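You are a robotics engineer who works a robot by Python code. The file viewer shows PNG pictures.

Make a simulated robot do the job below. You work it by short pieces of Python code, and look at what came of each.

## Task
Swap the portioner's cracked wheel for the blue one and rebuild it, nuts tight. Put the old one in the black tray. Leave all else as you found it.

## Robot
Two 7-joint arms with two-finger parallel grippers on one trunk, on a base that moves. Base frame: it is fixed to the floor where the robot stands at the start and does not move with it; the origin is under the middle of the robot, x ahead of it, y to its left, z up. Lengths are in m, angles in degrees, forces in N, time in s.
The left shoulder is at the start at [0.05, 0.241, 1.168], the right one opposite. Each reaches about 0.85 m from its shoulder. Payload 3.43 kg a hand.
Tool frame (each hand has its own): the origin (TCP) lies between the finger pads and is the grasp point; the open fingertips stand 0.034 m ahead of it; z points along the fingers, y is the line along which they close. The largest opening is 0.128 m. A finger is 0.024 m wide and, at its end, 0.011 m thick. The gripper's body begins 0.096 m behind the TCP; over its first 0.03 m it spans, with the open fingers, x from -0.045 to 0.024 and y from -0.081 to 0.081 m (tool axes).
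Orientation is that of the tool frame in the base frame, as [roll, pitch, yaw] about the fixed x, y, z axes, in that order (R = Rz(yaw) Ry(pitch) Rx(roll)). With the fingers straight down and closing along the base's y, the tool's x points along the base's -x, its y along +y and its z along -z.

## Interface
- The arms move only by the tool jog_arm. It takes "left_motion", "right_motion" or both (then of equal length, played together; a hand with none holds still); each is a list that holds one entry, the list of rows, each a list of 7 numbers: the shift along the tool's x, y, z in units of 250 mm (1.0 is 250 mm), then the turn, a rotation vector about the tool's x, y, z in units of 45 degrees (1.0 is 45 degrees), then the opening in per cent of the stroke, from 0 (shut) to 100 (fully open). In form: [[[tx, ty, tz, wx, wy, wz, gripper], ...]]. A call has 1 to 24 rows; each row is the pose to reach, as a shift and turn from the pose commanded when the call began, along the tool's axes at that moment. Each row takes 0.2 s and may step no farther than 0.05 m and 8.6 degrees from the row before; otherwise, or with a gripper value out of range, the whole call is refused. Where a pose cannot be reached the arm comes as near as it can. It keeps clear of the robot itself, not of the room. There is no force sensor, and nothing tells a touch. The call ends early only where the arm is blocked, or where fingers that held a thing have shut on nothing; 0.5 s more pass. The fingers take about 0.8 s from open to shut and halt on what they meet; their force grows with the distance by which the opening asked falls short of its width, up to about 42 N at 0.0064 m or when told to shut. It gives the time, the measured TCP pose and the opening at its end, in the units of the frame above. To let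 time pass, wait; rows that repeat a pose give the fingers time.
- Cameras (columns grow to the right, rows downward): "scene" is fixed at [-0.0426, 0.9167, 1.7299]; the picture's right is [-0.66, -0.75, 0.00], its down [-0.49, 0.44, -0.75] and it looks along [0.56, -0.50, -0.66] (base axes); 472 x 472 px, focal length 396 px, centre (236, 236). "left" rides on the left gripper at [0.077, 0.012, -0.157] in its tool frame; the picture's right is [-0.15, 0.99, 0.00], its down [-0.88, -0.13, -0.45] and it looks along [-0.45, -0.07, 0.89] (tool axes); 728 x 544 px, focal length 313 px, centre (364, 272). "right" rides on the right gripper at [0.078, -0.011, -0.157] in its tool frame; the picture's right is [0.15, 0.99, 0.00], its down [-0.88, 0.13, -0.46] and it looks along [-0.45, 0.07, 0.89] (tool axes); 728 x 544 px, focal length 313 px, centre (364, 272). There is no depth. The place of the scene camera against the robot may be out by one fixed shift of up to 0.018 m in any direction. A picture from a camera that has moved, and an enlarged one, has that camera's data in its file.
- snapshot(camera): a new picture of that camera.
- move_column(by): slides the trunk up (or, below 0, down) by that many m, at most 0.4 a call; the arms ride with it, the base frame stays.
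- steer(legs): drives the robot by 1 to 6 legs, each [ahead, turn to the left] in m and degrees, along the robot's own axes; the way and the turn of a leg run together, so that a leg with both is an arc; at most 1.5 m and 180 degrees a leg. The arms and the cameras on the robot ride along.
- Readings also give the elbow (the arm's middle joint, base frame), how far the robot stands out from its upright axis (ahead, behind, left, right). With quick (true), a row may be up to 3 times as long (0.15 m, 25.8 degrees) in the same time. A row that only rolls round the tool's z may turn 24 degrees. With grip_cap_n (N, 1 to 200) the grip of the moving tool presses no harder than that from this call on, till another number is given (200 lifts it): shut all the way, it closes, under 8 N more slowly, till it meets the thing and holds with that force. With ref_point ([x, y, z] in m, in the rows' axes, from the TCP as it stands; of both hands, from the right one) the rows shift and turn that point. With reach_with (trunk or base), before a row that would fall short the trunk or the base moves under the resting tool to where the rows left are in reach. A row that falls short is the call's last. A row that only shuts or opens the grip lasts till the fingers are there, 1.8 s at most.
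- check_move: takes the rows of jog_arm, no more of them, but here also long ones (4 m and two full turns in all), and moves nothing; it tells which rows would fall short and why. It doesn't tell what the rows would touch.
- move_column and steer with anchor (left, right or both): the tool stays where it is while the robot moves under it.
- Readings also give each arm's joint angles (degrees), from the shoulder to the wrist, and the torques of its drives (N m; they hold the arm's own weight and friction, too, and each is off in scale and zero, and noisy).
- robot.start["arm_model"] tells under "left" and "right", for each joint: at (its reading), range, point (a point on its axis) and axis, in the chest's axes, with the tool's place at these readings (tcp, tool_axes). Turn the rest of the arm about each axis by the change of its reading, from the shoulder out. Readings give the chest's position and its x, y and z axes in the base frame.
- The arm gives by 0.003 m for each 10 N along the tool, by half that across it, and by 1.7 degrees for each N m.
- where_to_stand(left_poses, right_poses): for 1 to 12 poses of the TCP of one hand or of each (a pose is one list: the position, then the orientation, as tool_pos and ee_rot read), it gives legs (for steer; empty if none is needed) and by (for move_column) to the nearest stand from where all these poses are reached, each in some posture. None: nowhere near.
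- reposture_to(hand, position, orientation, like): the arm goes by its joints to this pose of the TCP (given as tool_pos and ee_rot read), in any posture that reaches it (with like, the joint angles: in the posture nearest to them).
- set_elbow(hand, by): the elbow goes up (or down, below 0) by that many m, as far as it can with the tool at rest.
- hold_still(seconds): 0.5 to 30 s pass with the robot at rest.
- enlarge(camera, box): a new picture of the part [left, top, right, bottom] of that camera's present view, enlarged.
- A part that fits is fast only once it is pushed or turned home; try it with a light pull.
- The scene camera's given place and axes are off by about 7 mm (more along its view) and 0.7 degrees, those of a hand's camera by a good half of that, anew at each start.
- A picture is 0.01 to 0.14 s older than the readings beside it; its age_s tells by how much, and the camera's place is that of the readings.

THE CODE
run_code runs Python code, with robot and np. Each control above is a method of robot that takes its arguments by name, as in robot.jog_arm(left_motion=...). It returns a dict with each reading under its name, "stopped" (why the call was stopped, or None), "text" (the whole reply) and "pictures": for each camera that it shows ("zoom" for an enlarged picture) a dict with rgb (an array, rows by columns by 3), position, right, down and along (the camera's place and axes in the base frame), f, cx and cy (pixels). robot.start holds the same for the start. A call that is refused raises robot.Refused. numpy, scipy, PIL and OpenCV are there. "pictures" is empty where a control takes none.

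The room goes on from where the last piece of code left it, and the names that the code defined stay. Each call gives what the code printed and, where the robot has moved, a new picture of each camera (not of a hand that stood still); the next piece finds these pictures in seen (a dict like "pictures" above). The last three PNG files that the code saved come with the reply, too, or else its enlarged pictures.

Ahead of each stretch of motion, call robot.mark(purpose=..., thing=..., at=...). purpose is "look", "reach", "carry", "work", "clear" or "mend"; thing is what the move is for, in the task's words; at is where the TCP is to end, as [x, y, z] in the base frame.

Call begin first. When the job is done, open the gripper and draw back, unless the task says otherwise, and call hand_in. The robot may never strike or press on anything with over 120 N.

Request:
begin()

```text
The code runs in /workdir/runs/start0.
t: 0.0
left_tool_pos: [0.3725, 0.4489, 1.2631]
left_ee_rot: [-180.0, 0.0, -179.9]
left_opening: 0.128
left_joint angles: [-7.0, 134.1, 23.3, 75.3, 131.7, -109.8, 5.3]
left_joint torques: [7.65, 9.76, 4.43, -2.94, 0.01, 0.02, 0.03]
left_elbow: [0.0952, 0.4585, 1.3839]
right_tool_pos: [0.3047, 0.0106, 1.3313]
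right_ee_rot: [179.9, 0.0, 180.0]
right_opening: 0.1278
right_joint angles: [145.6, 4.0, -86.9, 65.1, -38.3, 115.2, -104.9]
right_joint torques: [6.07, 4.28, 2.94, -4.71, -0.01, 0.03, 0.04]
right_elbow: [0.2233, -0.2438, 1.4226]
trunk travel left (down, up): [-0.339, 0.062]
robot x, y, heading: [0.002, -0.0003, 0.3]
stands out: [0.418, 0.28, 0.529, 0.305]
chest position: [0.0008, 0.0005, 1.1677]
chest axes: [[1.0, 0.0, 0.0], [0.0, 1.0, 0.0], [0.0, 0.0, 1.0]]
at 0 s; pictures: scene, right, left
```

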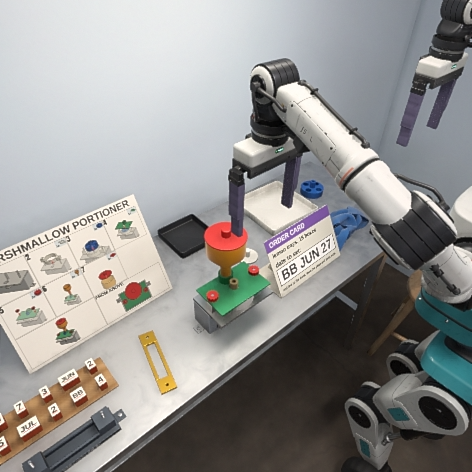

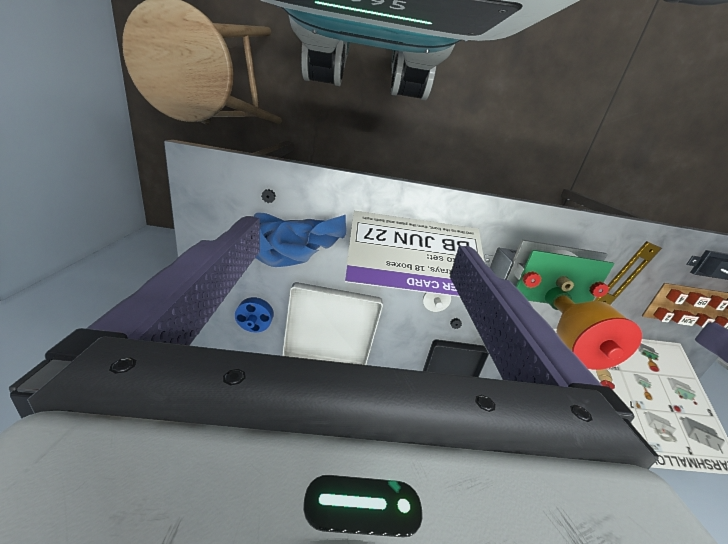

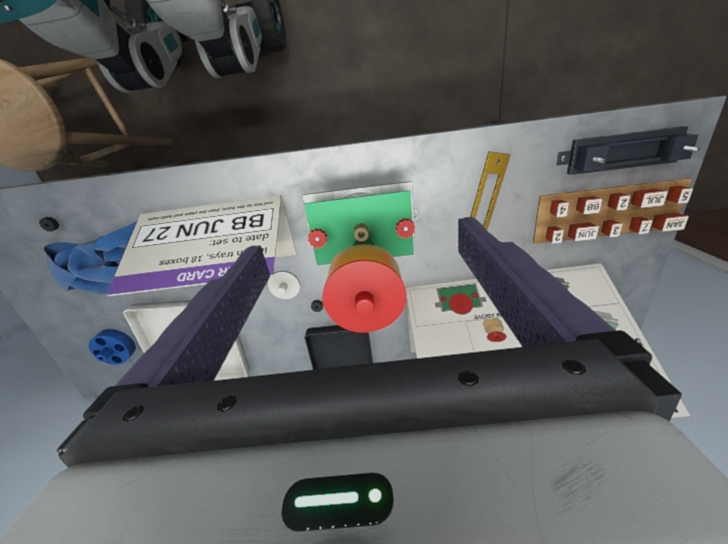

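```python
from PIL import Image
import json
def save(p,name):
    Image.fromarray(np.asarray(p['rgb']).astype(np.uint8)).save(name)
for k,v in robot.start.items():
    if k not in('pictures','text'): print(k,v)
for c,p in robot.start['pictures'].items(): print(c,{k:v for k,v in p.items() if k!='rgb'})
r=robot.enlarge(camera='scene',box=[0,190,180,370]); save(r['pictures']['zoom'],'a.png')
print(r['text'], r['pictures']['zoom']['rgb'].shape)
r=robot.enlarge(camera='scene',box=[170,210,300,340]); save(r['pictures']['zoom'],'b.png')
r=robot.enlarge(camera='left',box=[260,170,460,350]); save(r['pictures']['zoom'],'c.png')
```

```text
stopped None
t 0.0
left_tool_pos [0.3725, 0.4489, 1.2631]
left_ee_rot [-180.0, 0.0, -179.9]
left_opening 0.128
left_joint angles [-7.0, 134.1, 23.3, 75.3, 131.7, -109.8, 5.3]
left_joint torques [7.65, 9.76, 4.43, -2.94, 0.01, 0.02, 0.03]
left_elbow [0.0952, 0.4585, 1.3839]
right_tool_pos [0.3047, 0.0106, 1.3313]
right_ee_rot [179.9, 0.0, 180.0]
right_opening 0.1278
right_joint angles [145.6, 4.0, -86.9, 65.1, -38.3, 115.2, -104.9]
right_joint torques [6.07, 4.28, 2.94, -4.71, -0.01, 0.03, 0.04]
right_elbow [0.2233, -0.2438, 1.4226]
trunk travel left (down, up) [-0.339, 0.062]
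robot x, y, heading [0.002, -0.0003, 0.3]
stands out [0.418, 0.28, 0.529, 0.305]
chest position [0.0008, 0.0005, 1.1677]
chest axes [[1.0, 0.0, 0.0], [0.0, 1.0, 0.0], [0.0, 0.0, 1.0]]
arm_model {'left': {'at': [-7.03, 134.12, 23.34, 75.34, 131.66, -109.78, 5.26], 'range': [[-66.0, 170.0], [-23.0, 147.0], [-147.0, 147.0], [2.0, 144.0], [-164.0, 164.0], [-115.0, 115.0], [-172.0, 172.0]], 'point': [[0.05, 0.1767, 0.0], [0.05, 0.2411, 0.0], [0.0579, 0.3079, 0.0643], [0.0953, 0.4582, 0.2176], [0.1821, 0.4653, 0.2627], [0.3732, 0.4479, 0.3319], [0.3733, 0.4479, 0.2769]], 'axis': [[0.0, -1.0, 0.0], [0.9925, 0.0, -0.1224], [-0.0852, -0.7179, -0.691], [0.3126, 0.6392, -0.7026], [-0.9368, 0.0851, -0.3394], [-0.0905, -0.9959, -0.0002], [-0.0009, -0.0001, 1.0]], 'slides': [False, False, False, False, False, False, False], 'tcp': [0.3734, 0.4479, 0.0959], 'tool_axes': [[-1.0, -0.0012, -0.0009], [-0.0012, 1.0, 0.0001], [0.0009, 0.0001, -1.0]]}, 'right': {'at': [145.6, 4.02, -86.92, 65.1, -38.29, 115.16, -104.87], 'range': [[-66.0, 170.0], [-23.0, 147.0], [-147.0, 147.0], [2.0, 144.0], [-164.0, 164.0], [-115.0, 115.0], [-172.0, 172.0]], 'point': [[0.05, -0.1768, 0.0], [0.05, -0.2412, 0.0], [0.1024, -0.2477, 0.0765], [0.2246, -0.2429, 0.2569], [0.2573, -0.1687, 0.312], [0.3048, 0.0096, 0.399], [0.3048, 0.0097, 0.344]], 'axis': [[0.0, -1.0, 0.0], [0.8251, 0.0, -0.565], [0.5636, -0.07, 0.8231], [-0.826, -0.0536, 0.5611], [0.2329, 0.874, 0.4264], [-0.9664, 0.2572, 0.0007], [-0.0004, 0.0015, -1.0]], 'slides': [False, False, False, False, False, False, False], 'tcp': [0.3047, 0.01, 0.163], 'tool_axes': [[-1.0, 0.0005, 0.0004], [0.0005, 1.0, 0.0015], [-0.0004, 0.0015, -1.0]]}}
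scene {'position': array([-0.0426,  0.9167,  1.7299]), 'right': array([-0.6641, -0.7476,  0.    ]), 'down': array([-0.4937,  0.4386, -0.7509]), 'along': array([ 0.5614, -0.4987, -0.6604]), 'f': 395.5, 'cx': 236.0, 'cy': 236.0, 'age_s': 0.025}
right {'position': array([ 0.2279, -0.0029,  1.4873]), 'right': array([-0.1458,  0.9893,  0.0015]), 'down': array([0.8815, 0.1292, 0.4542]), 'along': array([ 0.4491,  0.0676, -0.8909]), 'f': 312.6, 'cx': 364.0, 'cy': 272.0, 'age_s': 0.046}
left {'position': array([0.2952, 0.4588, 1.4204]), 'right': array([1.453e-01, 9.894e-01, 5.000e-04]), 'down': array([ 0.8797, -0.1294,  0.4577]), 'along': array([ 0.4529, -0.0661, -0.8891]), 'f': 312.6, 'cx': 364.0, 'cy': 272.0, 'age_s': 0.053}
2.62 times; it has an f, cx and cy of its own (472, 472, 3)
at 0 s; pictures: a.png, b.png, c.png
```

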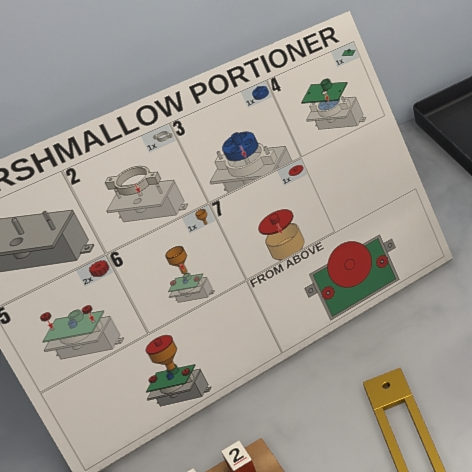

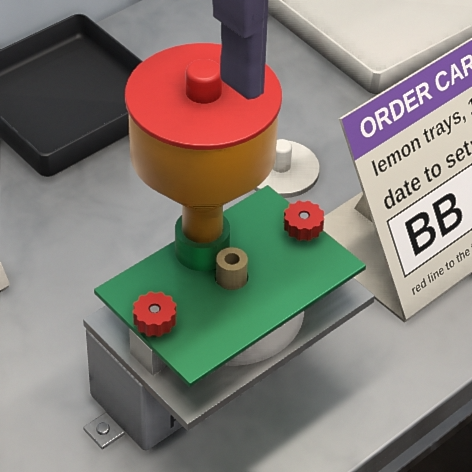

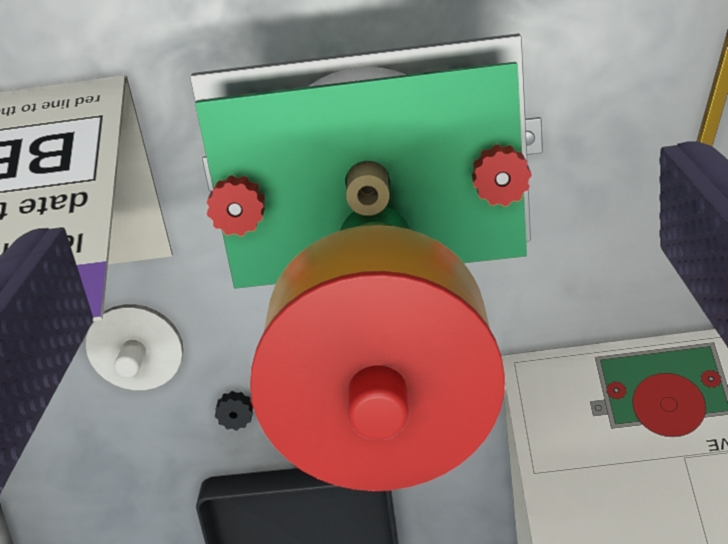

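```python
def zoom(cam,box,name=None,scale=1):
    r=robot.enlarge(camera=cam,box=list(box)); p=r['pictures']['zoom']
    if name:
        im=Image.fromarray(np.asarray(p['rgb']).astype(np.uint8))
        if scale!=1: im=im.resize((int(im.width*scale),int(im.height*scale)),Image.LANCZOS)
        im.save(name)
    return p
def mont(cam,boxes,name,cols=2):
    ims=[np.asarray(zoom(cam,b)['rgb']).astype(np.uint8) for b in boxes]
    h,w=ims[0].shape[:2]
    rows=(len(ims)+cols-1)//cols
    M=np.zeros((rows*h,cols*w,3),np.uint8)
    for i,im in enumerate(ims):
        M[(i//cols)*h:(i//cols)*h+im.shape[0],(i%cols)*w:(i%cols)*w+im.shape[1]]=im
    Image.fromarray(M).save(name)
mont('scene',[[0,245,50,295],[25,230,80,285],[65,215,120,270],[100,200,150,250]],'a.png')
mont('scene',[[0,280,55,335],[40,262,95,317],[78,245,133,300],[90,260,170,340]],'b.png')
mont('scene',[[40,300,95,355],[150,170,250,270],[230,160,350,280],[180,260,280,360]],'c.png')
```

```text
at 0 s; pictures: a.png, b.png, c.png
```

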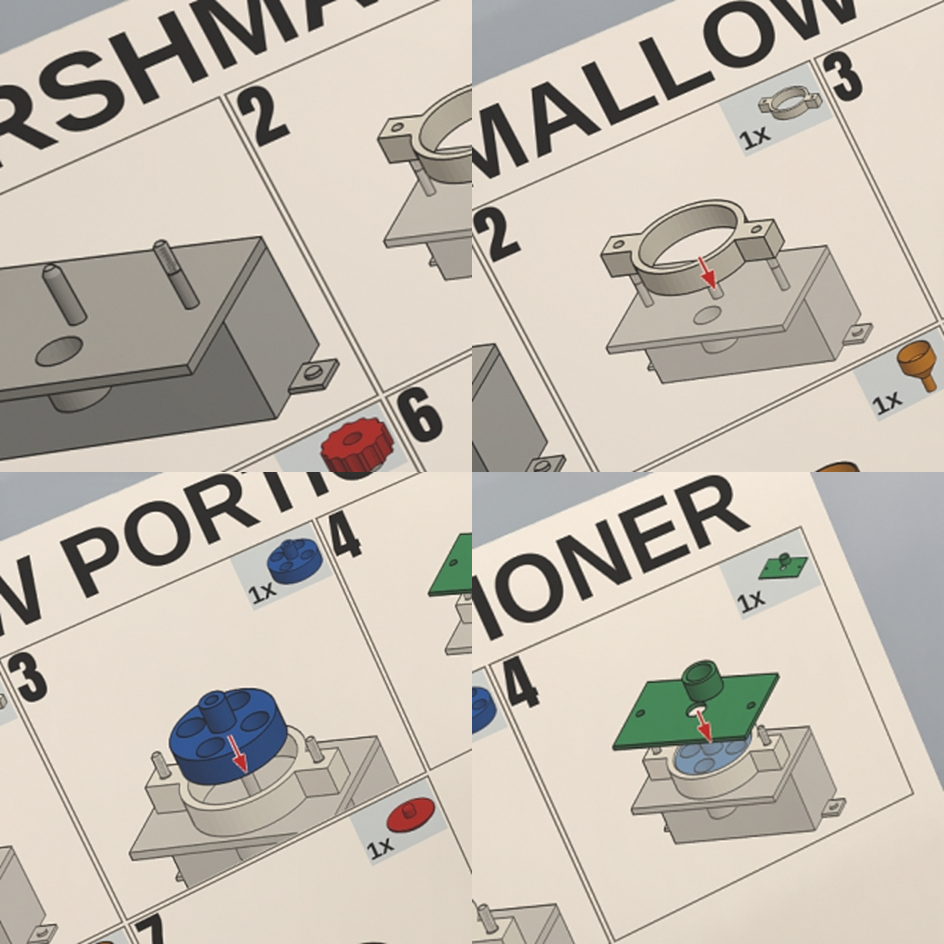

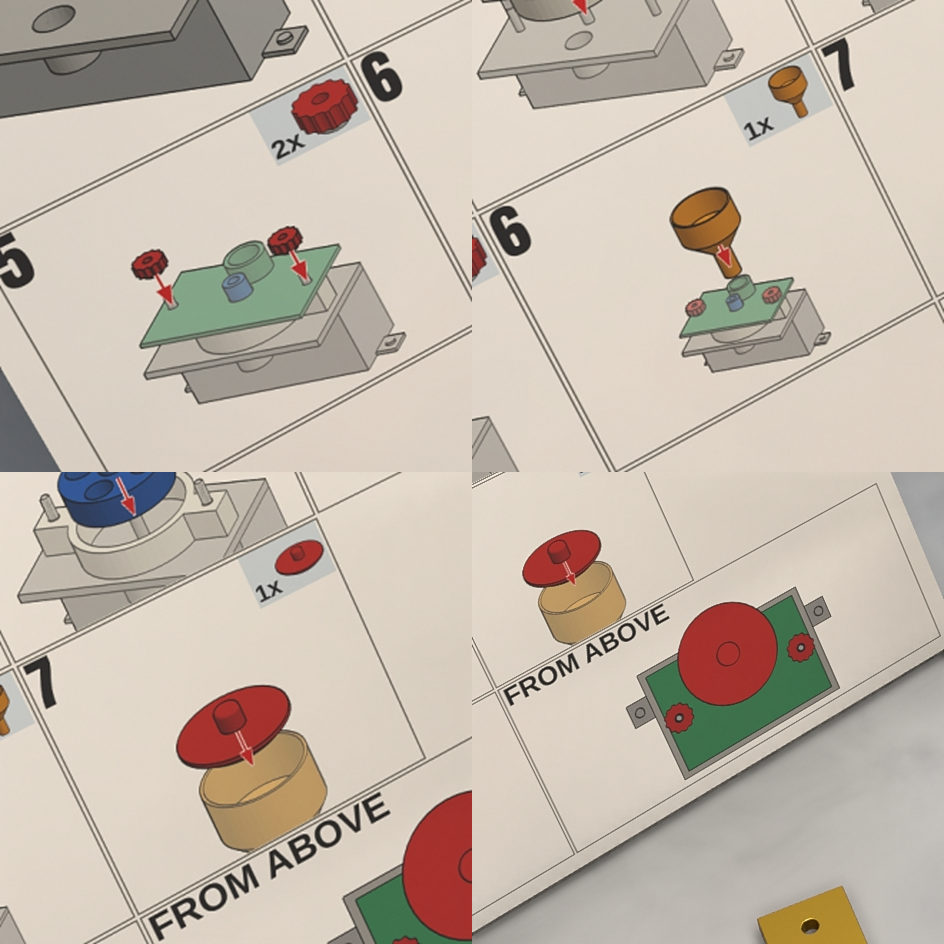

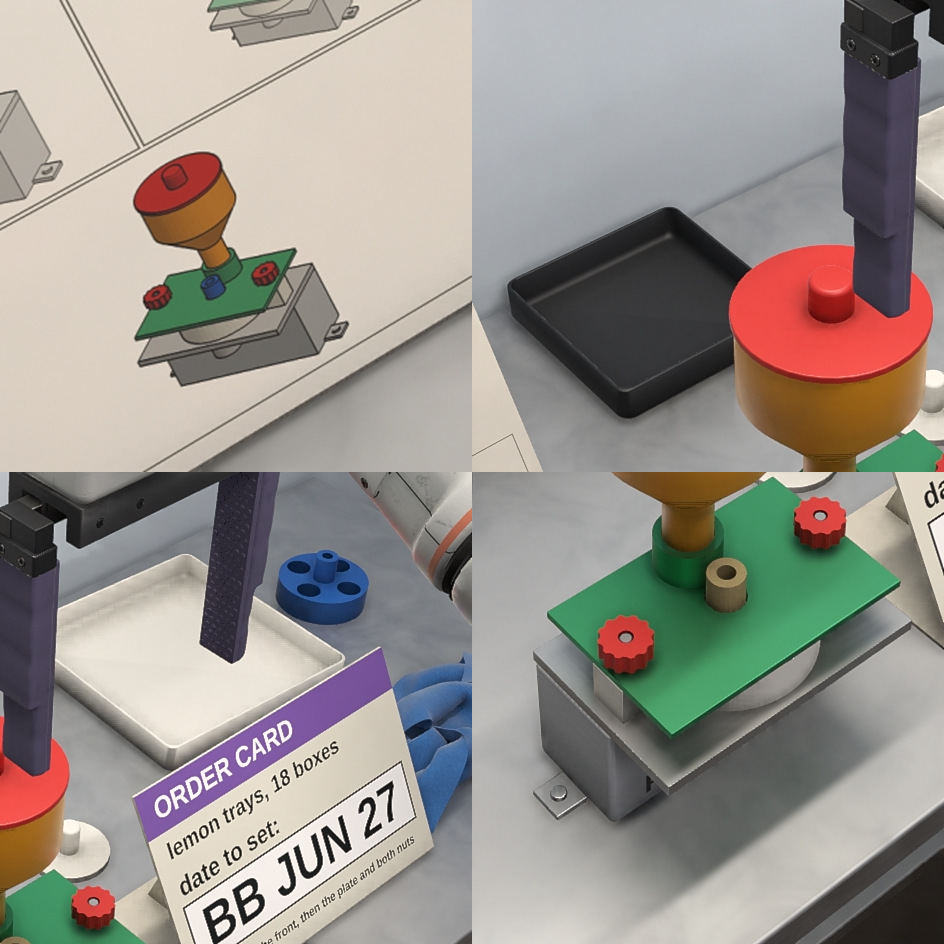

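```python
Z={}
Z['r1']=zoom('right',[480,230,660,365],'a.png')
Z['r2']=zoom('right',[210,200,490,410],'b.png')
Z['l1']=zoom('left',[290,180,430,285],'c.png')
for k,p in Z.items(): print(k,p['rgb'].shape,p['f'],p['cx'],p['cy'])
```

```text
r1 (544, 728, 3) 1259.5 -466.1 169.2
r2 (544, 728, 3) 809.7 400.3 186.5
l1 (544, 728, 3) 1619.4 384.7 476.6
at 0 s; pictures: a.png, b.png, c.png
```

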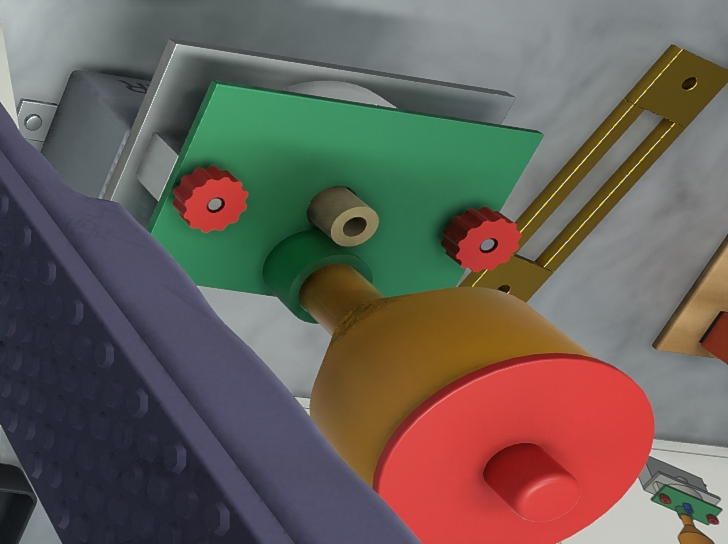

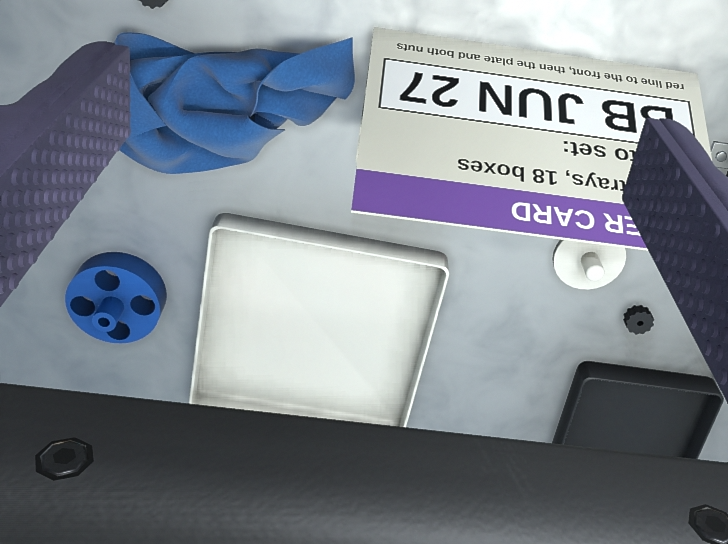

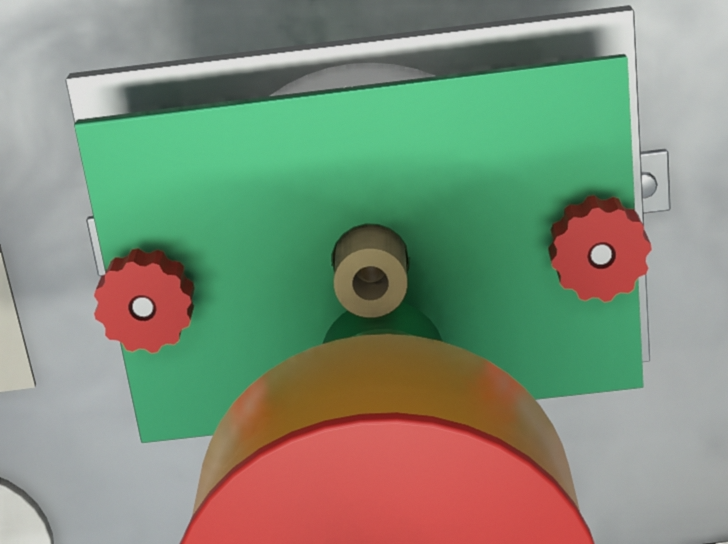

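```python
Z['s1']=zoom('scene',[180,260,280,360])
Z['s2']=zoom('scene',[150,170,250,270])
Z['s3']=zoom('scene',[230,160,350,280])
Z['l2']=zoom('left',[260,170,460,350])
Z['s0']=robot.start['pictures']['scene'];Z['l0']=robot.start['pictures']['left'];Z['r0']=robot.start['pictures']['right']
def ray(p,uv):
    d=np.array(p['right'])*(uv[0]-p['cx'])/p['f']+np.array(p['down'])*(uv[1]-p['cy'])/p['f']+np.array(p['along'])
    return np.array(p['position'],float),d/np.linalg.norm(d)
def proj(p,X):
    d=np.array(X,float)-np.array(p['position'])
    z=d@np.array(p['along'])
    return np.stack([p['cx']+p['f']*(d@np.array(p['right']))/z,p['cy']+p['f']*(d@np.array(p['down']))/z],-1)
def tri(*obs):
    A=np.zeros((3,3));b=np.zeros(3);rs=[]
    for p,uv in obs:
        o,d=ray(p,uv);M=np.eye(3)-np.outer(d,d);A+=M;b+=M@o;rs.append((o,M))
    X=np.linalg.solve(A,b)
    return X,[round(float(np.linalg.norm(M@(X-o)))*1000,1) for o,M in rs]
def onz(p,uv,z):
    o,d=ray(p,uv);return o+d*(z-o[2])/d[2]
np.set_printoptions(precision=4,suppress=True,linewidth=150)
OBS={
'nutR':[('r1',(215.5,205)),('l1',(142.5,307)),('s1',(820.5-472,516-472))],
'nutL':[('r1',(488.5,245)),('l1',(601.5,255)),('s1',(626-472,637-472))],
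'hub':[('r1',(354.5,226.5)),('l1',(370.5,283)),('s1',(727-472,572-472))],
'cFR':[('r1',(215,84)),('l1',(75.5,125)),('s1',(900-472,580-472))],
'cFL':[('r1',(544,134)),('l1',(627,58)),('s1',(671-472,731-472))],
'cBL':[('l1',(643.5,387.5)),('s1',(547-472,612-472))],
'cBR':[('l1',(141.5,442)),('s1',(772-472,477-472))],
'knob':[('r1',(552,498)),('l2',(378,414)),('s2',(831-472,279))],
'screwL':[('l1',(646,185)),('s1',(558.5-472,792-472))],
'wknob':[('l2',(129,365)),('r2',(595,272)),('s3',(71,826-472))],
'blue':[('r2',(104,322)),('s3',(328,555-472)),('l0',(105,353))],
'bnut':[('r2',(640,323)),('l2',(233,414))],
}
for k,o in OBS.items():
    print(k,*tri(*[(Z[a],uv) for a,uv in o]), tri(*[(Z[a],uv) for a,uv in o[:2]])[0])
```

```text
nutR [0.4754 0.3698 0.9462] [4.0, 15.2, 16.2] [0.4629 0.3604 0.9617]
nutL [0.4792 0.5133 0.9447] [5.7, 14.3, 15.4] [0.4654 0.4992 0.9623]
hub [0.4773 0.4412 0.9471] [4.9, 14.6, 15.7] [0.4644 0.4299 0.963 ]
cFR [0.4207 0.3576 0.9277] [3.9, 14.7, 16.7] [0.4102 0.3487 0.942 ]
cFL [0.4243 0.5272 0.9274] [5.9, 14.0, 16.3] [0.4126 0.5133 0.9439]
cBL [0.5507 0.5206 0.9039] [13.6, 13.6] [0.5507 0.5206 0.9039]
cBR [0.5486 0.3428 0.8997] [15.4, 15.4] [0.5486 0.3428 0.8997]
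knob [0.5101 0.4403 1.1058] [5.2, 13.0, 13.7] [0.4968 0.4302 1.1161]
screwL [0.5178 0.5431 0.786 ] [16.0, 16.0] [0.5178 0.5431 0.786 ]
wknob [0.6266 0.2445 0.8312] [17.5, 3.7, 18.7] [0.6079 0.238  0.8503]
blue [ 0.7305 -0.2123  0.8511] [4.4, 21.7, 22.5] [ 0.7607 -0.2241  0.8279]
bnut [0.6636 0.2993 0.8426] [2.9, 2.9] [0.6636 0.2993 0.8426]
at 0 s; pictures: 021_zoom.png, 022_zoom.png, 023_zoom.png
```

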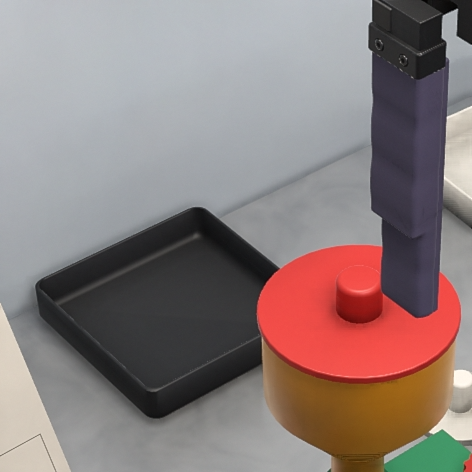

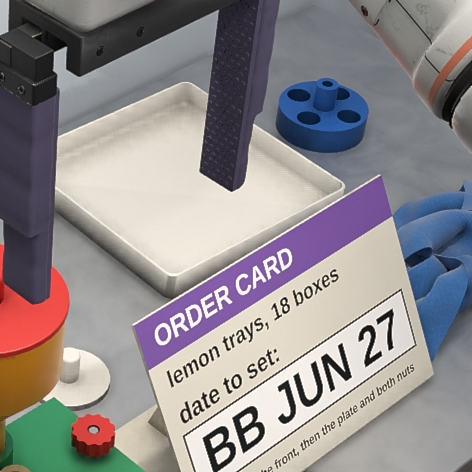

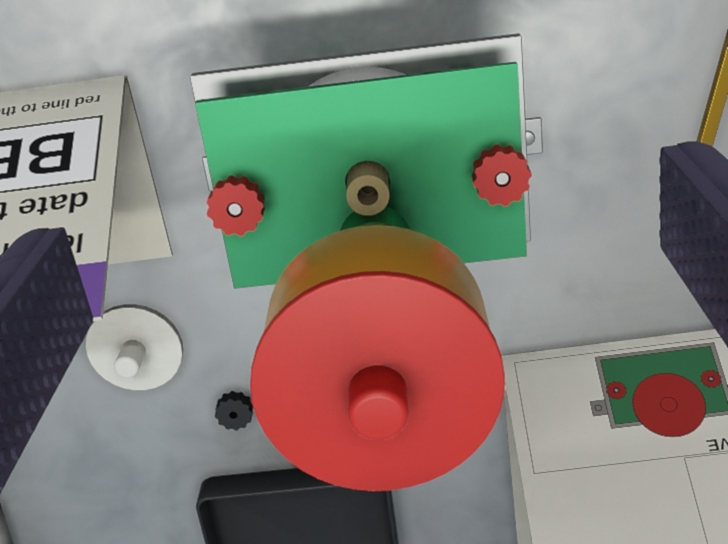

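```python
from scipy.spatial.transform import Rotation as Rot
def T_of(r,h):
    return np.array(r[h+'_tool_pos'],float),Rot.from_euler('xyz',r[h+'_ee_rot'],degrees=True).as_matrix()
import cv2
def tipcorners(r,h):
    p,R=T_of(r,h);o=r[h+'_opening']/2
    return np.array([p+R@np.array([x,s*(o+t),0.034]) for s in(1,-1) for x,t in((.012,0),(.012,.011),(-.012,.011),(-.012,0))])
def mont2(items,name,cols=2,draw=None):
    ims=[]
    for key,cam,b in items:
        p=zoom(cam,b);Z[key]=p
        im=np.ascontiguousarray(np.asarray(p['rgb']).astype(np.uint8)).copy()
        if draw is not None:
            for X in draw:
                u=proj(p,X)
                if np.all(np.abs(u)<5000): cv2.circle(im,(int(round(u[0])),int(round(u[1]))),2,(255,255,0),-1)
        ims.append(im)
    h=max(i.shape[0] for i in ims);w=max(i.shape[1] for i in ims)
    rows=(len(ims)+cols-1)//cols
    M=np.zeros((rows*h,cols*w,3),np.uint8)
    for i,im in enumerate(ims):
        M[(i//cols)*h:(i//cols)*h+im.shape[0],(i%cols)*w:(i%cols)*w+im.shape[1]]=im
    Image.fromarray(M).save(name)
tc=np.vstack([tipcorners(robot.start,'left'),tipcorners(robot.start,'right')])
mont2([('sa','scene',[222,172,302,252]),('sb','scene',[380,85,460,165])],'a.png',draw=tc)
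mont2([('la','left',[200,220,320,310]),('lb','left',[430,195,550,285])],'b.png',draw=tc)
mont2([('ra','right',[180,195,300,285]),('rb','right',[420,225,540,315]),('rc','right',[608,300,728,390])],'c.png',draw=tc)
```

```text
at 0 s; pictures: a.png, b.png, c.png
```

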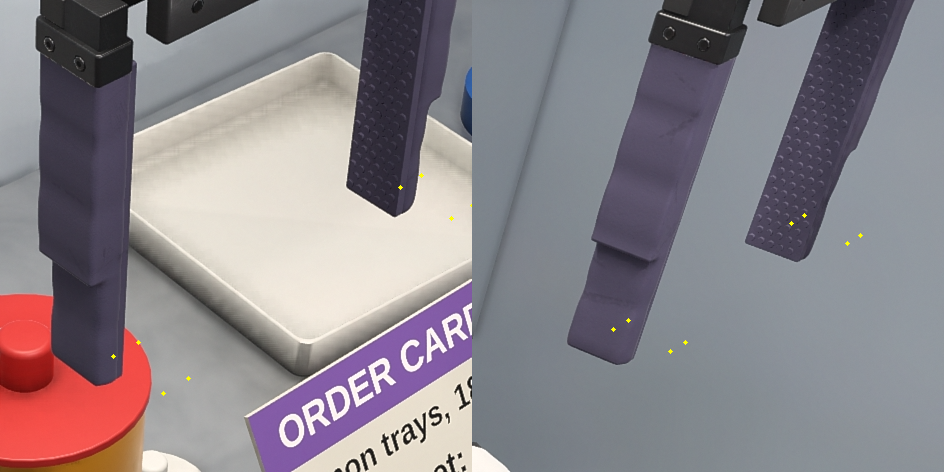

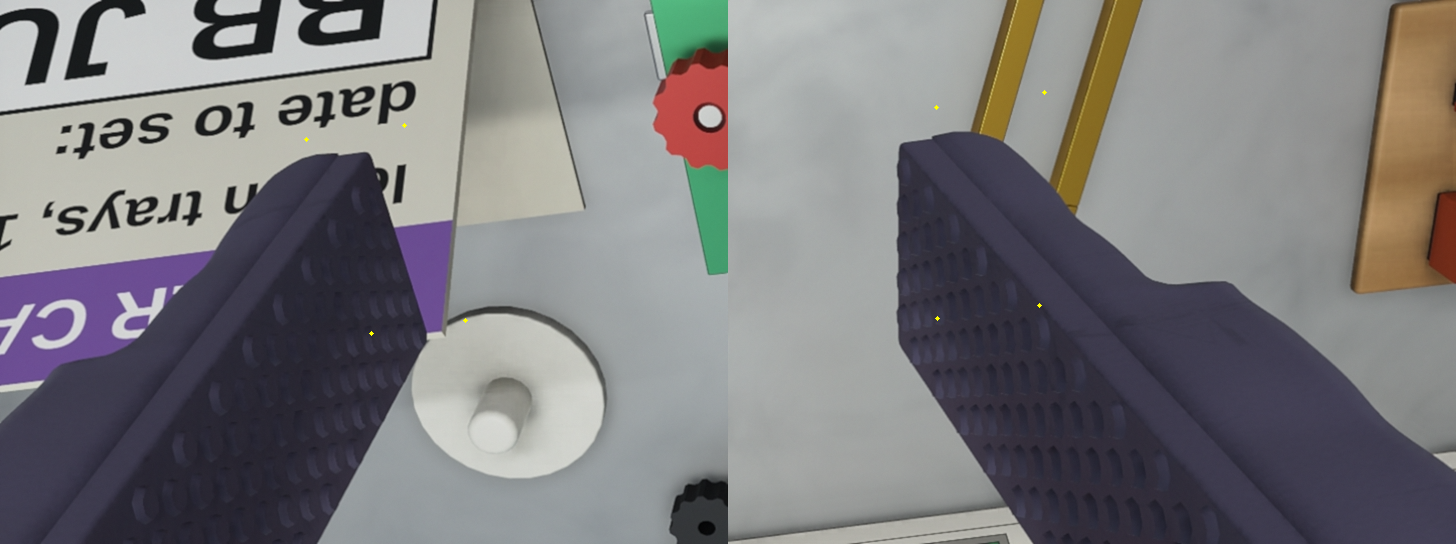

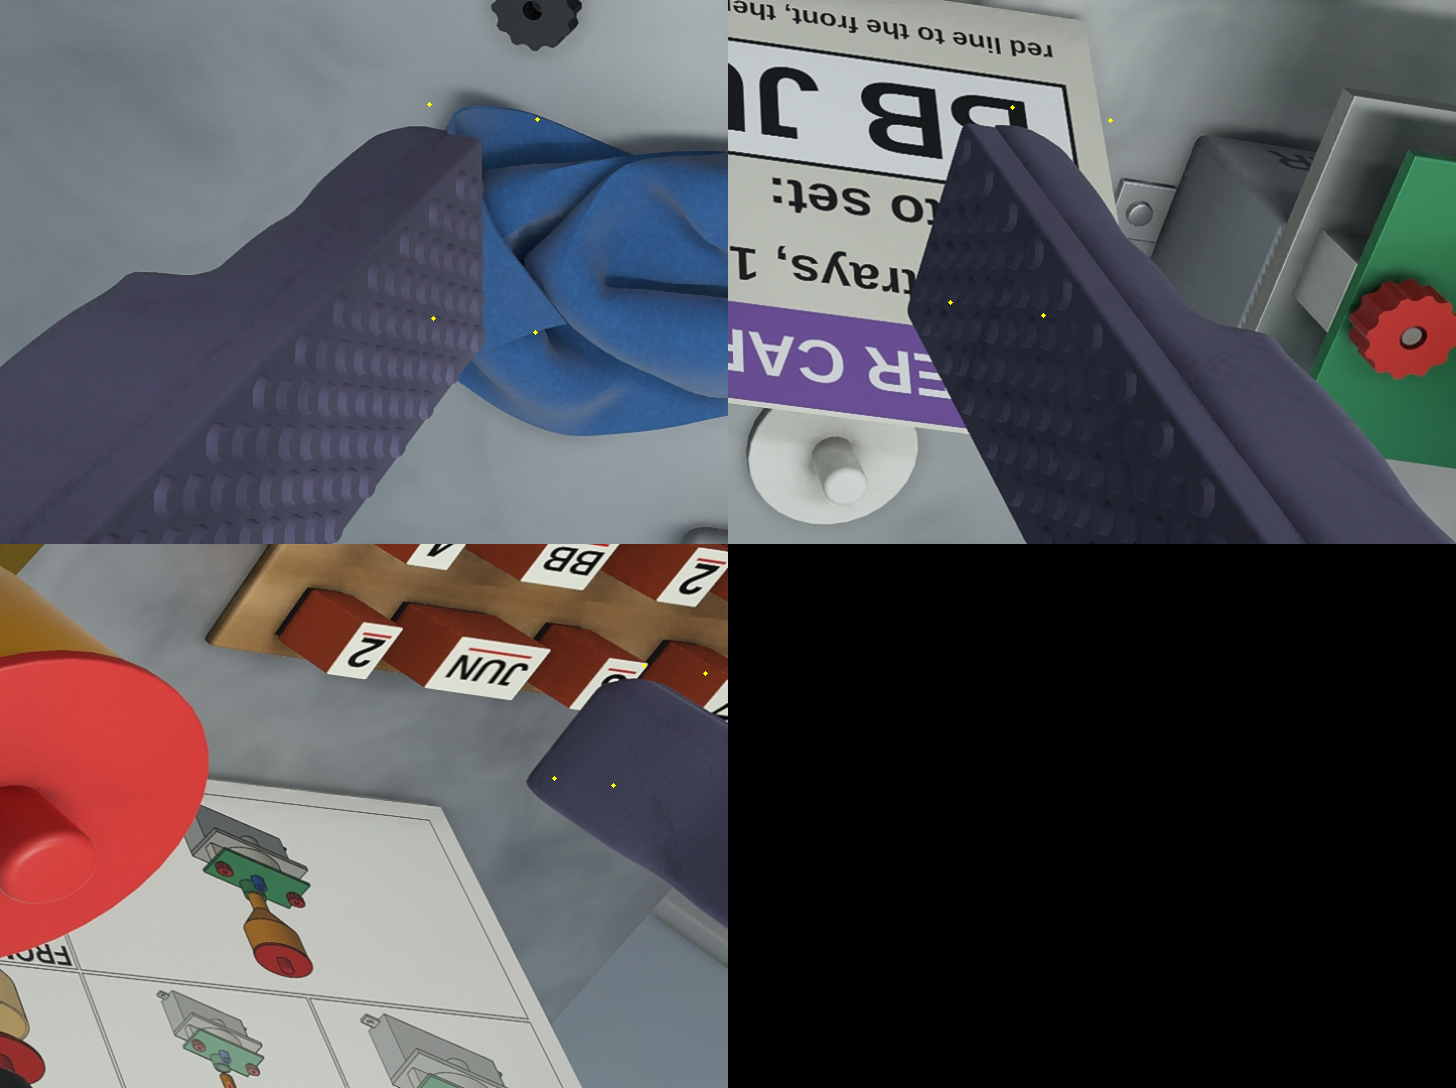

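```python
from scipy.optimize import least_squares
CAM={k:{'s':'scene','l':'left','r':'right'}[k[0]] for k in Z}
OFF={c:np.zeros(6) for c in('scene','left','right')}
def corr(p,c,off=None):
    o=(OFF if off is None else off)[c]
    R=np.stack([p['right'],p['down'],p['along']],1).astype(float)
    U,_,Vt=np.linalg.svd(R);R=U@Vt
    R2=R@Rot.from_rotvec(o[3:]).as_matrix()
    return dict(position=np.array(p['position'])+R@o[:3],right=R2[:,0],down=R2[:,1],along=R2[:,2],f=p['f'],cx=p['cx'],cy=p['cy'])
def cam_of(k): return {'s':'scene','l':'left','r':'right'}[k[0]]
def C(k,off=None): return corr(Z[k],cam_of(k),off)
def tp(r,h,x,s):
    p,R=T_of(r,h);return p+R@np.array([x*0.0117,s*(r[h+'_opening']/2+0.0003),0.034])
S=robot.start
KNOWN=[('la',(368,153),tp(S,'left',1,-1),5),('la',(428,340),tp(S,'left',-1,-1),5),('lb',(172,145),tp(S,'left',1,1),5),('lb',(171,342),tp(S,'left',-1,1),5),
('ra',(480,140),tp(S,'right',1,-1),5),('ra',(483,348),tp(S,'right',-1,-1),5),('rb',(237,126),tp(S,'right',1,1),5),('rb',(180,313),tp(S,'right',-1,1),5),
('sa',(347,186),tp(S,'left',-1,-1),3),('sa',(398,217),tp(S,'left',1,-1),3),('sb',(273,244),tp(S,'right',-1,-1),3),('sb',(331,262),tp(S,'right',1,-1),3)]
OBS['wknob']=[('la',(492,430)),('rb',(845-728,487)),('s3',(71,354))]
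OBS['blue']=[('r2',(104,322)),('s3',(328,83))]
def BA(verbose=True):
    global P
    names=[k for k in OBS if len(OBS[k])>1]
    cs=['scene','left','right']
    x0=np.concatenate([OFF[c] for c in cs]+[tri(*[(C(a),uv) for a,uv in OBS[k]])[0] for k in names])
    keys={a for k in names for a,_ in OBS[k]}|{k[0] for k in KNOWN}
    def f(x,det=False):
        off={c:x[6*i:6*i+6] for i,c in enumerate(cs)}
        cc={k:C(k,off) for k in keys}
        res=[off['scene']/np.array([.012]*3+[.012]*3)]+[off[c]/np.array([.004]*3+[.007]*3) for c in cs[1:]]
        D={}
        for a,uv,X,s in KNOWN:
            e=proj(cc[a],X)-uv;res.append(e/s);D.setdefault('known',[]).append(e)
        for i,k in enumerate(names):
            X=x[18+3*i:21+3*i]
            for a,uv in OBS[k]:
                dist=np.linalg.norm(X-cc[a]['position'])
                s=np.hypot(1.0,cc[a]['f']*0.0003/dist)
                e=proj(cc[a],X)-uv;res.append(e/s);D.setdefault(k,[]).append(e)
        return D if det else np.concatenate(res)
    sol=least_squares(f,x0,loss='soft_l1',f_scale=2,x_scale=0.01)
    x=sol.x
    for i,c in enumerate(cs): OFF[c]=x[6*i:6*i+6]
    P={k:x[18+3*i:21+3*i] for i,k in enumerate(names)}
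    sd=np.sqrt(np.diag(np.linalg.inv(sol.jac.T@sol.jac)))
    if verbose:
        D=f(x,True)
        for i,c in enumerate(cs): print(c,OFF[c][:3]*1000,np.degrees(OFF[c][3:]))
        print('known',np.round(np.linalg.norm(D['known'],axis=1),1))
        for i,k in enumerate(names): print(k,P[k],'sd',np.round(sd[18+3*i:21+3*i]*1000,1),'res',np.round(np.linalg.norm(D[k],axis=1),1))
BA()
```

```text
scene [ 3.1527  2.373  12.9882] [ 0.0457  1.3235 -1.1647]
left [ 2.8532 -3.6316 -1.3255] [-0.2384  0.3358 -0.4442]
right [ 5.7282 -0.6627  0.4618] [ 0.3235 -0.1203  0.1459]
known [3.2 2.5 2.2 4.2 1.1 1.2 1.5 2.4 0.1 2.  3.2 3. ]
nutR [0.4622 0.3654 0.9577] sd [1.6 1.1 2.3] res [0.6 0.5 0.9]
nutL [0.4647 0.5054 0.9574] sd [1.7 1.4 2.6] res [0.3 0.4 0.6]
hub [0.4635 0.4353 0.959 ] sd [1.7 1.2 2.4] res [0.2 0.2 0.4]
cFR [0.4089 0.3533 0.9394] sd [1.6 1.1 2.3] res [0.2 0.4 0.4]
cFL [0.4113 0.5188 0.9404] sd [1.6 1.4 2.7] res [0.8 0.3 1.3]
cBL [0.5191 0.5171 0.9383] sd [2.1 1.7 3. ] res [0.5 0.6]
cBR [0.517  0.3508 0.9368] sd [2.3 1.5 3.4] res [0.2 0.2]
knob [0.4967 0.4356 1.1127] sd [1.2 0.8 1.6] res [0.2 1.2 1.6]
screwL [0.4895 0.5367 0.8223] sd [2.4 2.1 3.7] res [0.3 0.3]
wknob [0.6084 0.2419 0.8476] sd [2.8 1.4 3.7] res [0.4 0.6 0.2]
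blue [ 0.7128 -0.2053  0.8701] sd [5.2 3.5 6.1] res [0.5 0.6]
bnut [0.6664 0.3051 0.8348] sd [3.4 1.7 4.3] res [0.1 0.1]
at 0 s; pictures: none, as the robot has not moved
```

```python
def ortho(key,z,x0=0.3,x1=0.95,y0=-0.4,y1=1.0,res=0.001):
    xs=np.arange(x1,x0,-res);ys=np.arange(y1,y0,-res)
    X,Y=np.meshgrid(xs,ys,indexing='ij')
    uv=proj(C(key),np.stack([X,Y,np.full_like(X,z)],-1)).astype(np.float32)
    im=cv2.remap(np.asarray(Z[key]['rgb']).astype(np.uint8),uv[...,0]-0.5,uv[...,1]-0.5,cv2.INTER_CUBIC)
    for x in np.arange(np.ceil(x0*10)/10,x1,0.1):
        i=int(round((x1-x)/res));cv2.line(im,(0,i),(im.shape[1],i),(255,255,0),1);cv2.putText(im,'%.1f'%x,(2,i-2),0,0.45,(255,0,255),1)
    for y in np.arange(np.ceil(y0*10)/10,y1,0.1):
        j=int(round((y1-y)/res));cv2.line(im,(j,0),(j,im.shape[0]),(255,255,0),1);cv2.putText(im,'%.1f'%y,(j+2,12),0,0.45,(255,0,255),1)
    return im
for k,n in(('s0','a'),('l0','b'),('r0','c')): Image.fromarray(ortho(k,0.818)).save(n+'.png')
```

```text
at 0 s; pictures: a.png, b.png, c.png
```

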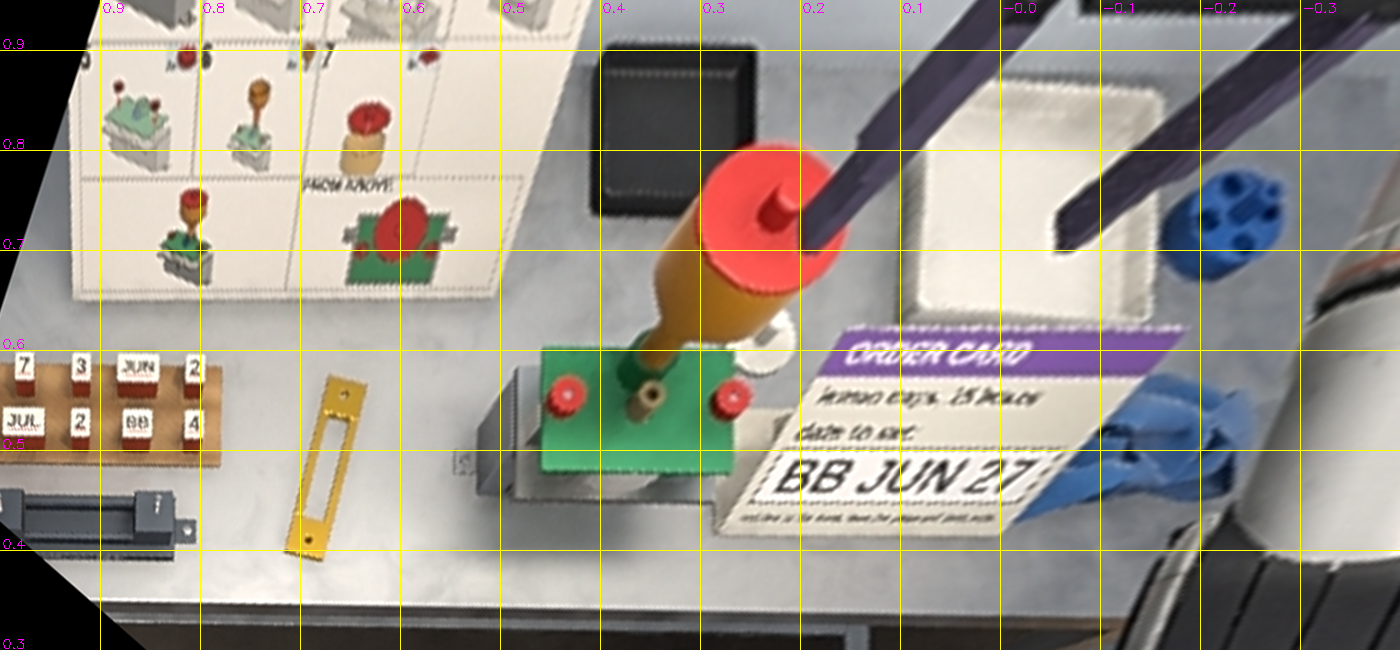

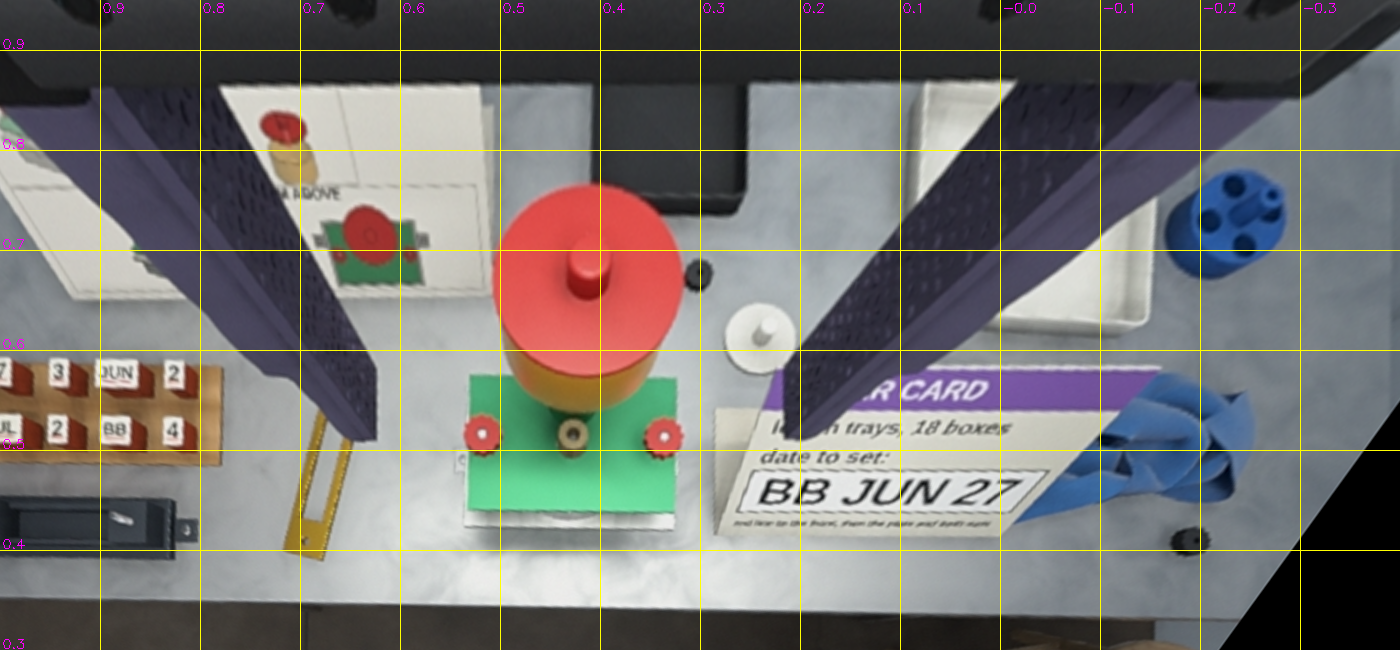

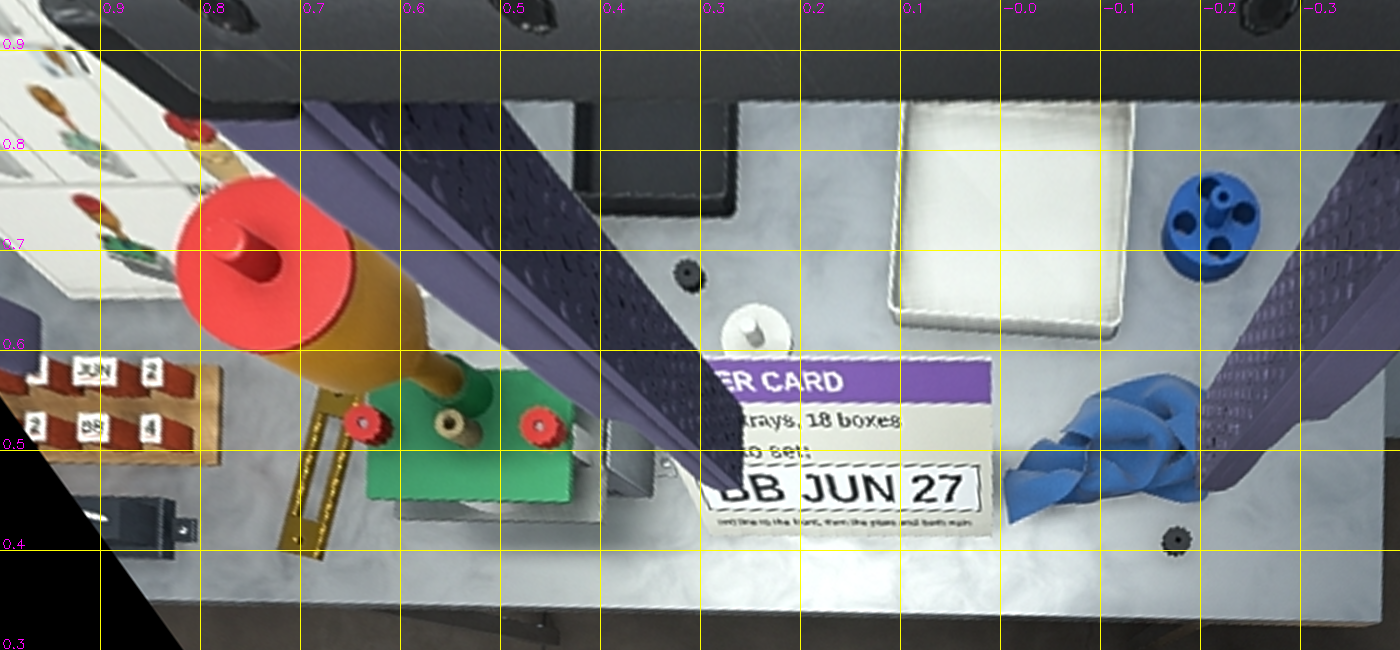

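```python
Z['s4']=zoom('scene',[272,272,472,472],'a.png',2)
Z['l3']=zoom('left',[0,0,320,240],'b.png')
Z['r3']=zoom('right',[230,0,630,300],'c.png')
```

```text
at 0 s; pictures: a.png, b.png, c.png
```

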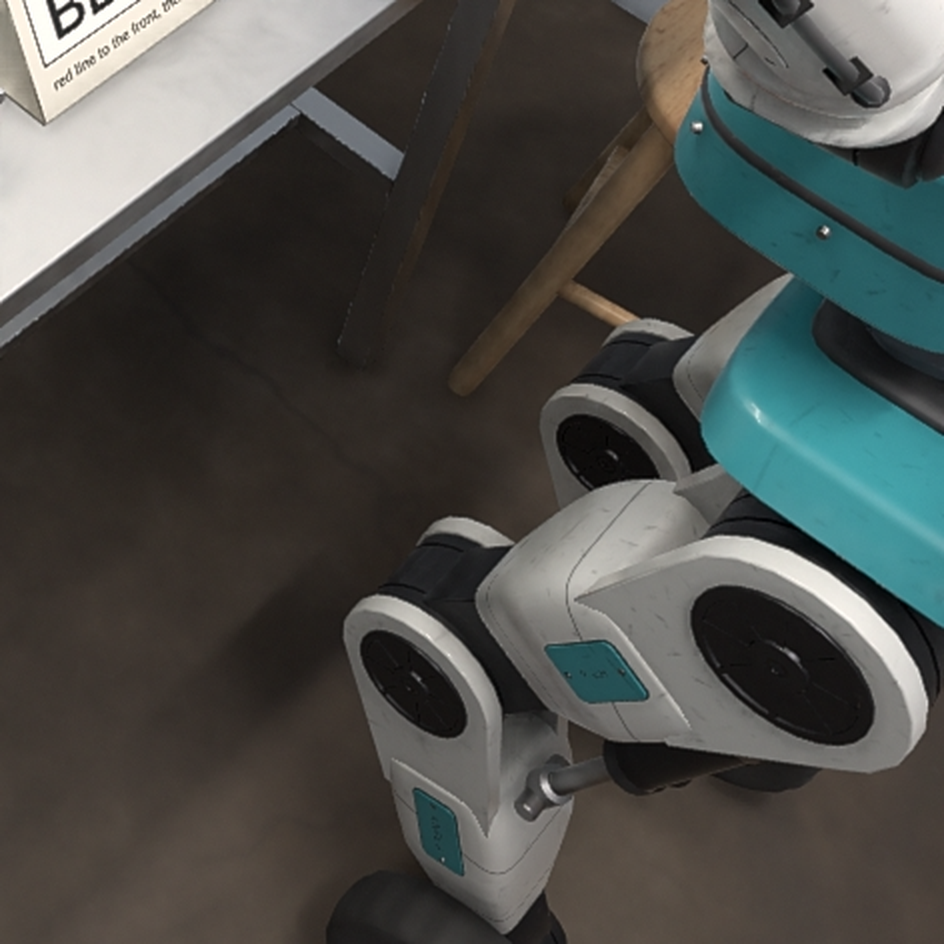

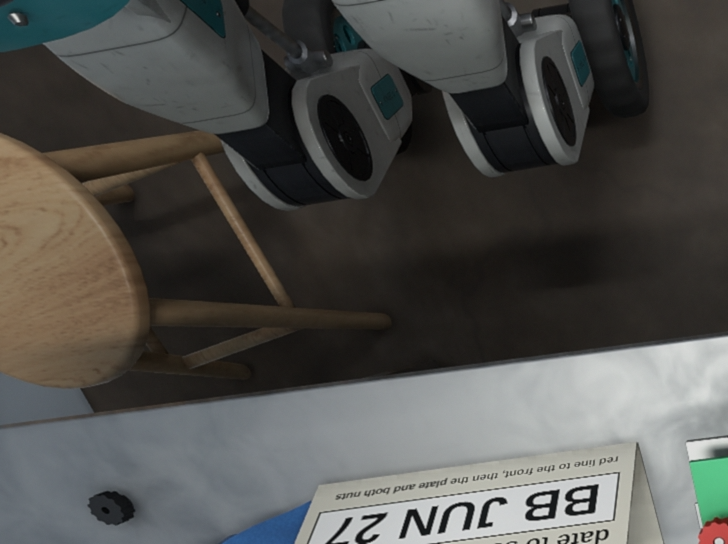

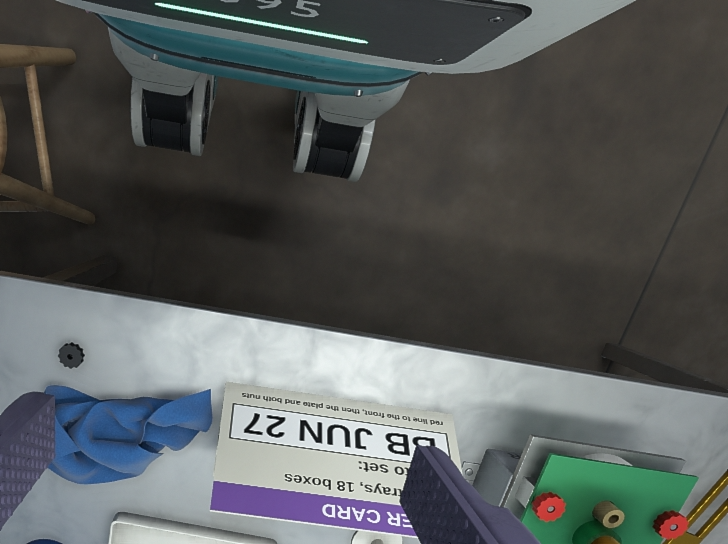

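```python
def T(*o): return tri(*[(C(a),uv) for a,uv in o])
print('left knee hub',T(('s4',(413/2,685/2)),('l3',(557,103))))
print('right knee hub',T(('s4',(608/2,462/2)),('l3',(345,137))))
print('knee front',onz(C('r3'),(330,180),0.43))
print('teal screw R',T(('s4',(697/2,127/2)),('r3',(155,57))),'L',T(('s4',(823/2,232/2)),('r3',(359,92))))
print('chest front',onz(C('r3'),(440,72),1.1),onz(C('r3'),(300,93),0.95))
print('stool foot',T(('s4',(460/2,390/2)),('r3',(90,218)),('l3',(386,321))))
print('table feet',onz(C('s4'),(355/2,360/2),0),onz(C('r3'),(605,348),0))
print('order card top L',T(('s3',(132,323)),('la',(443,334))),'R',T(('s3',(381,176)),('r2',(352,212))))
print('instr card top R',T(('s0',(133.5,194.5)),('l0',(425,392))))
print('tray corner', T(('s2',(154,390)),('r2',(722,395))), T(('r2',(582,381)),('l2',(200,500))))
print('tray rim',[onz(C('s2'),uv,0.843) for uv in[(154,392),(36,283),(197,206)]])
def circ(c,r,n=90):
    a=np.linspace(0,2*np.pi,n);return np.array(c)+r*np.stack([np.cos(a),np.sin(a),0*a],1)
def overlay(key,curves,name=None,scale=2,col=(255,255,0)):
    im=np.asarray(Z[key]['rgb']).astype(np.uint8)
    im=cv2.resize(im,None,fx=scale,fy=scale,interpolation=cv2.INTER_CUBIC)
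    for c in curves:
        for u in proj(C(key),np.atleast_2d(c))*scale-0.5:
            if np.all(np.abs(u)<5000): cv2.circle(im,(int(round(u[0]*16)),int(round(u[1]*16))),14,col,-1,cv2.LINE_AA,4)
    if name: Image.fromarray(im).save(name)
    return im
Z['s5']=zoom('scene',[180,215,280,315])
hx,hy=P['knob'][:2]
cv=[circ((hx,hy,1.1127),.011),circ((hx,hy,1.089),.011),circ((hx,hy,1.089),.05),circ((hx,hy,1.04),.0475),circ((hx,hy,0.99),.0135),circ((hx,hy,0.959),.0195),circ((hx,hy,0.939),.0195),circ(P['hub'],.011),circ(P['nutL'],.0155),circ(P['nutR'],.0155),circ(P['nutL']-[0,0,.011],.0155)]
overlay('s5',cv,'a.png');overlay('r1',cv,'b.png');overlay('l2',cv,'c.png');
```

```text
left knee hub (array([0.101 , 0.1747, 0.4063]), [1.0, 1.0])
right knee hub (array([ 0.101 , -0.079 ,  0.4184]), [0.9, 0.9])
knee front [0.1658 0.1362 0.43  ]
teal screw R (array([ 0.1303, -0.0944,  0.7709]), [28.9, 28.9]) L (array([0.0842, 0.0802, 0.893 ]), [39.9, 39.9])
chest front [0.1441 0.101  1.1   ] [0.1407 0.0348 0.95  ]
stool foot (array([ 0.2984, -0.3567, -0.0052]), [3.2, 2.0, 4.1])
table feet [ 0.3893 -0.2962  0.    ] [0.4142 0.9792 0.    ]
order card top L (array([0.5051, 0.2878, 0.9799]), [0.5, 0.5]) R (array([0.5036, 0.0082, 0.9787]), [0.7, 0.7])
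instr card top R (array([0.7579, 0.5134, 1.0662]), [37.4, 37.4])
tray corner (array([0.7352, 0.408 , 0.8446]), [0.3, 0.3]) (array([0.7403, 0.2642, 0.8389]), [1.4, 1.4])
tray rim [array([0.7354, 0.4082, 0.843 ]), array([0.8812, 0.4061, 0.843 ]), array([0.8793, 0.2634, 0.843 ])]
at 0 s; pictures: a.png, b.png, c.png
```

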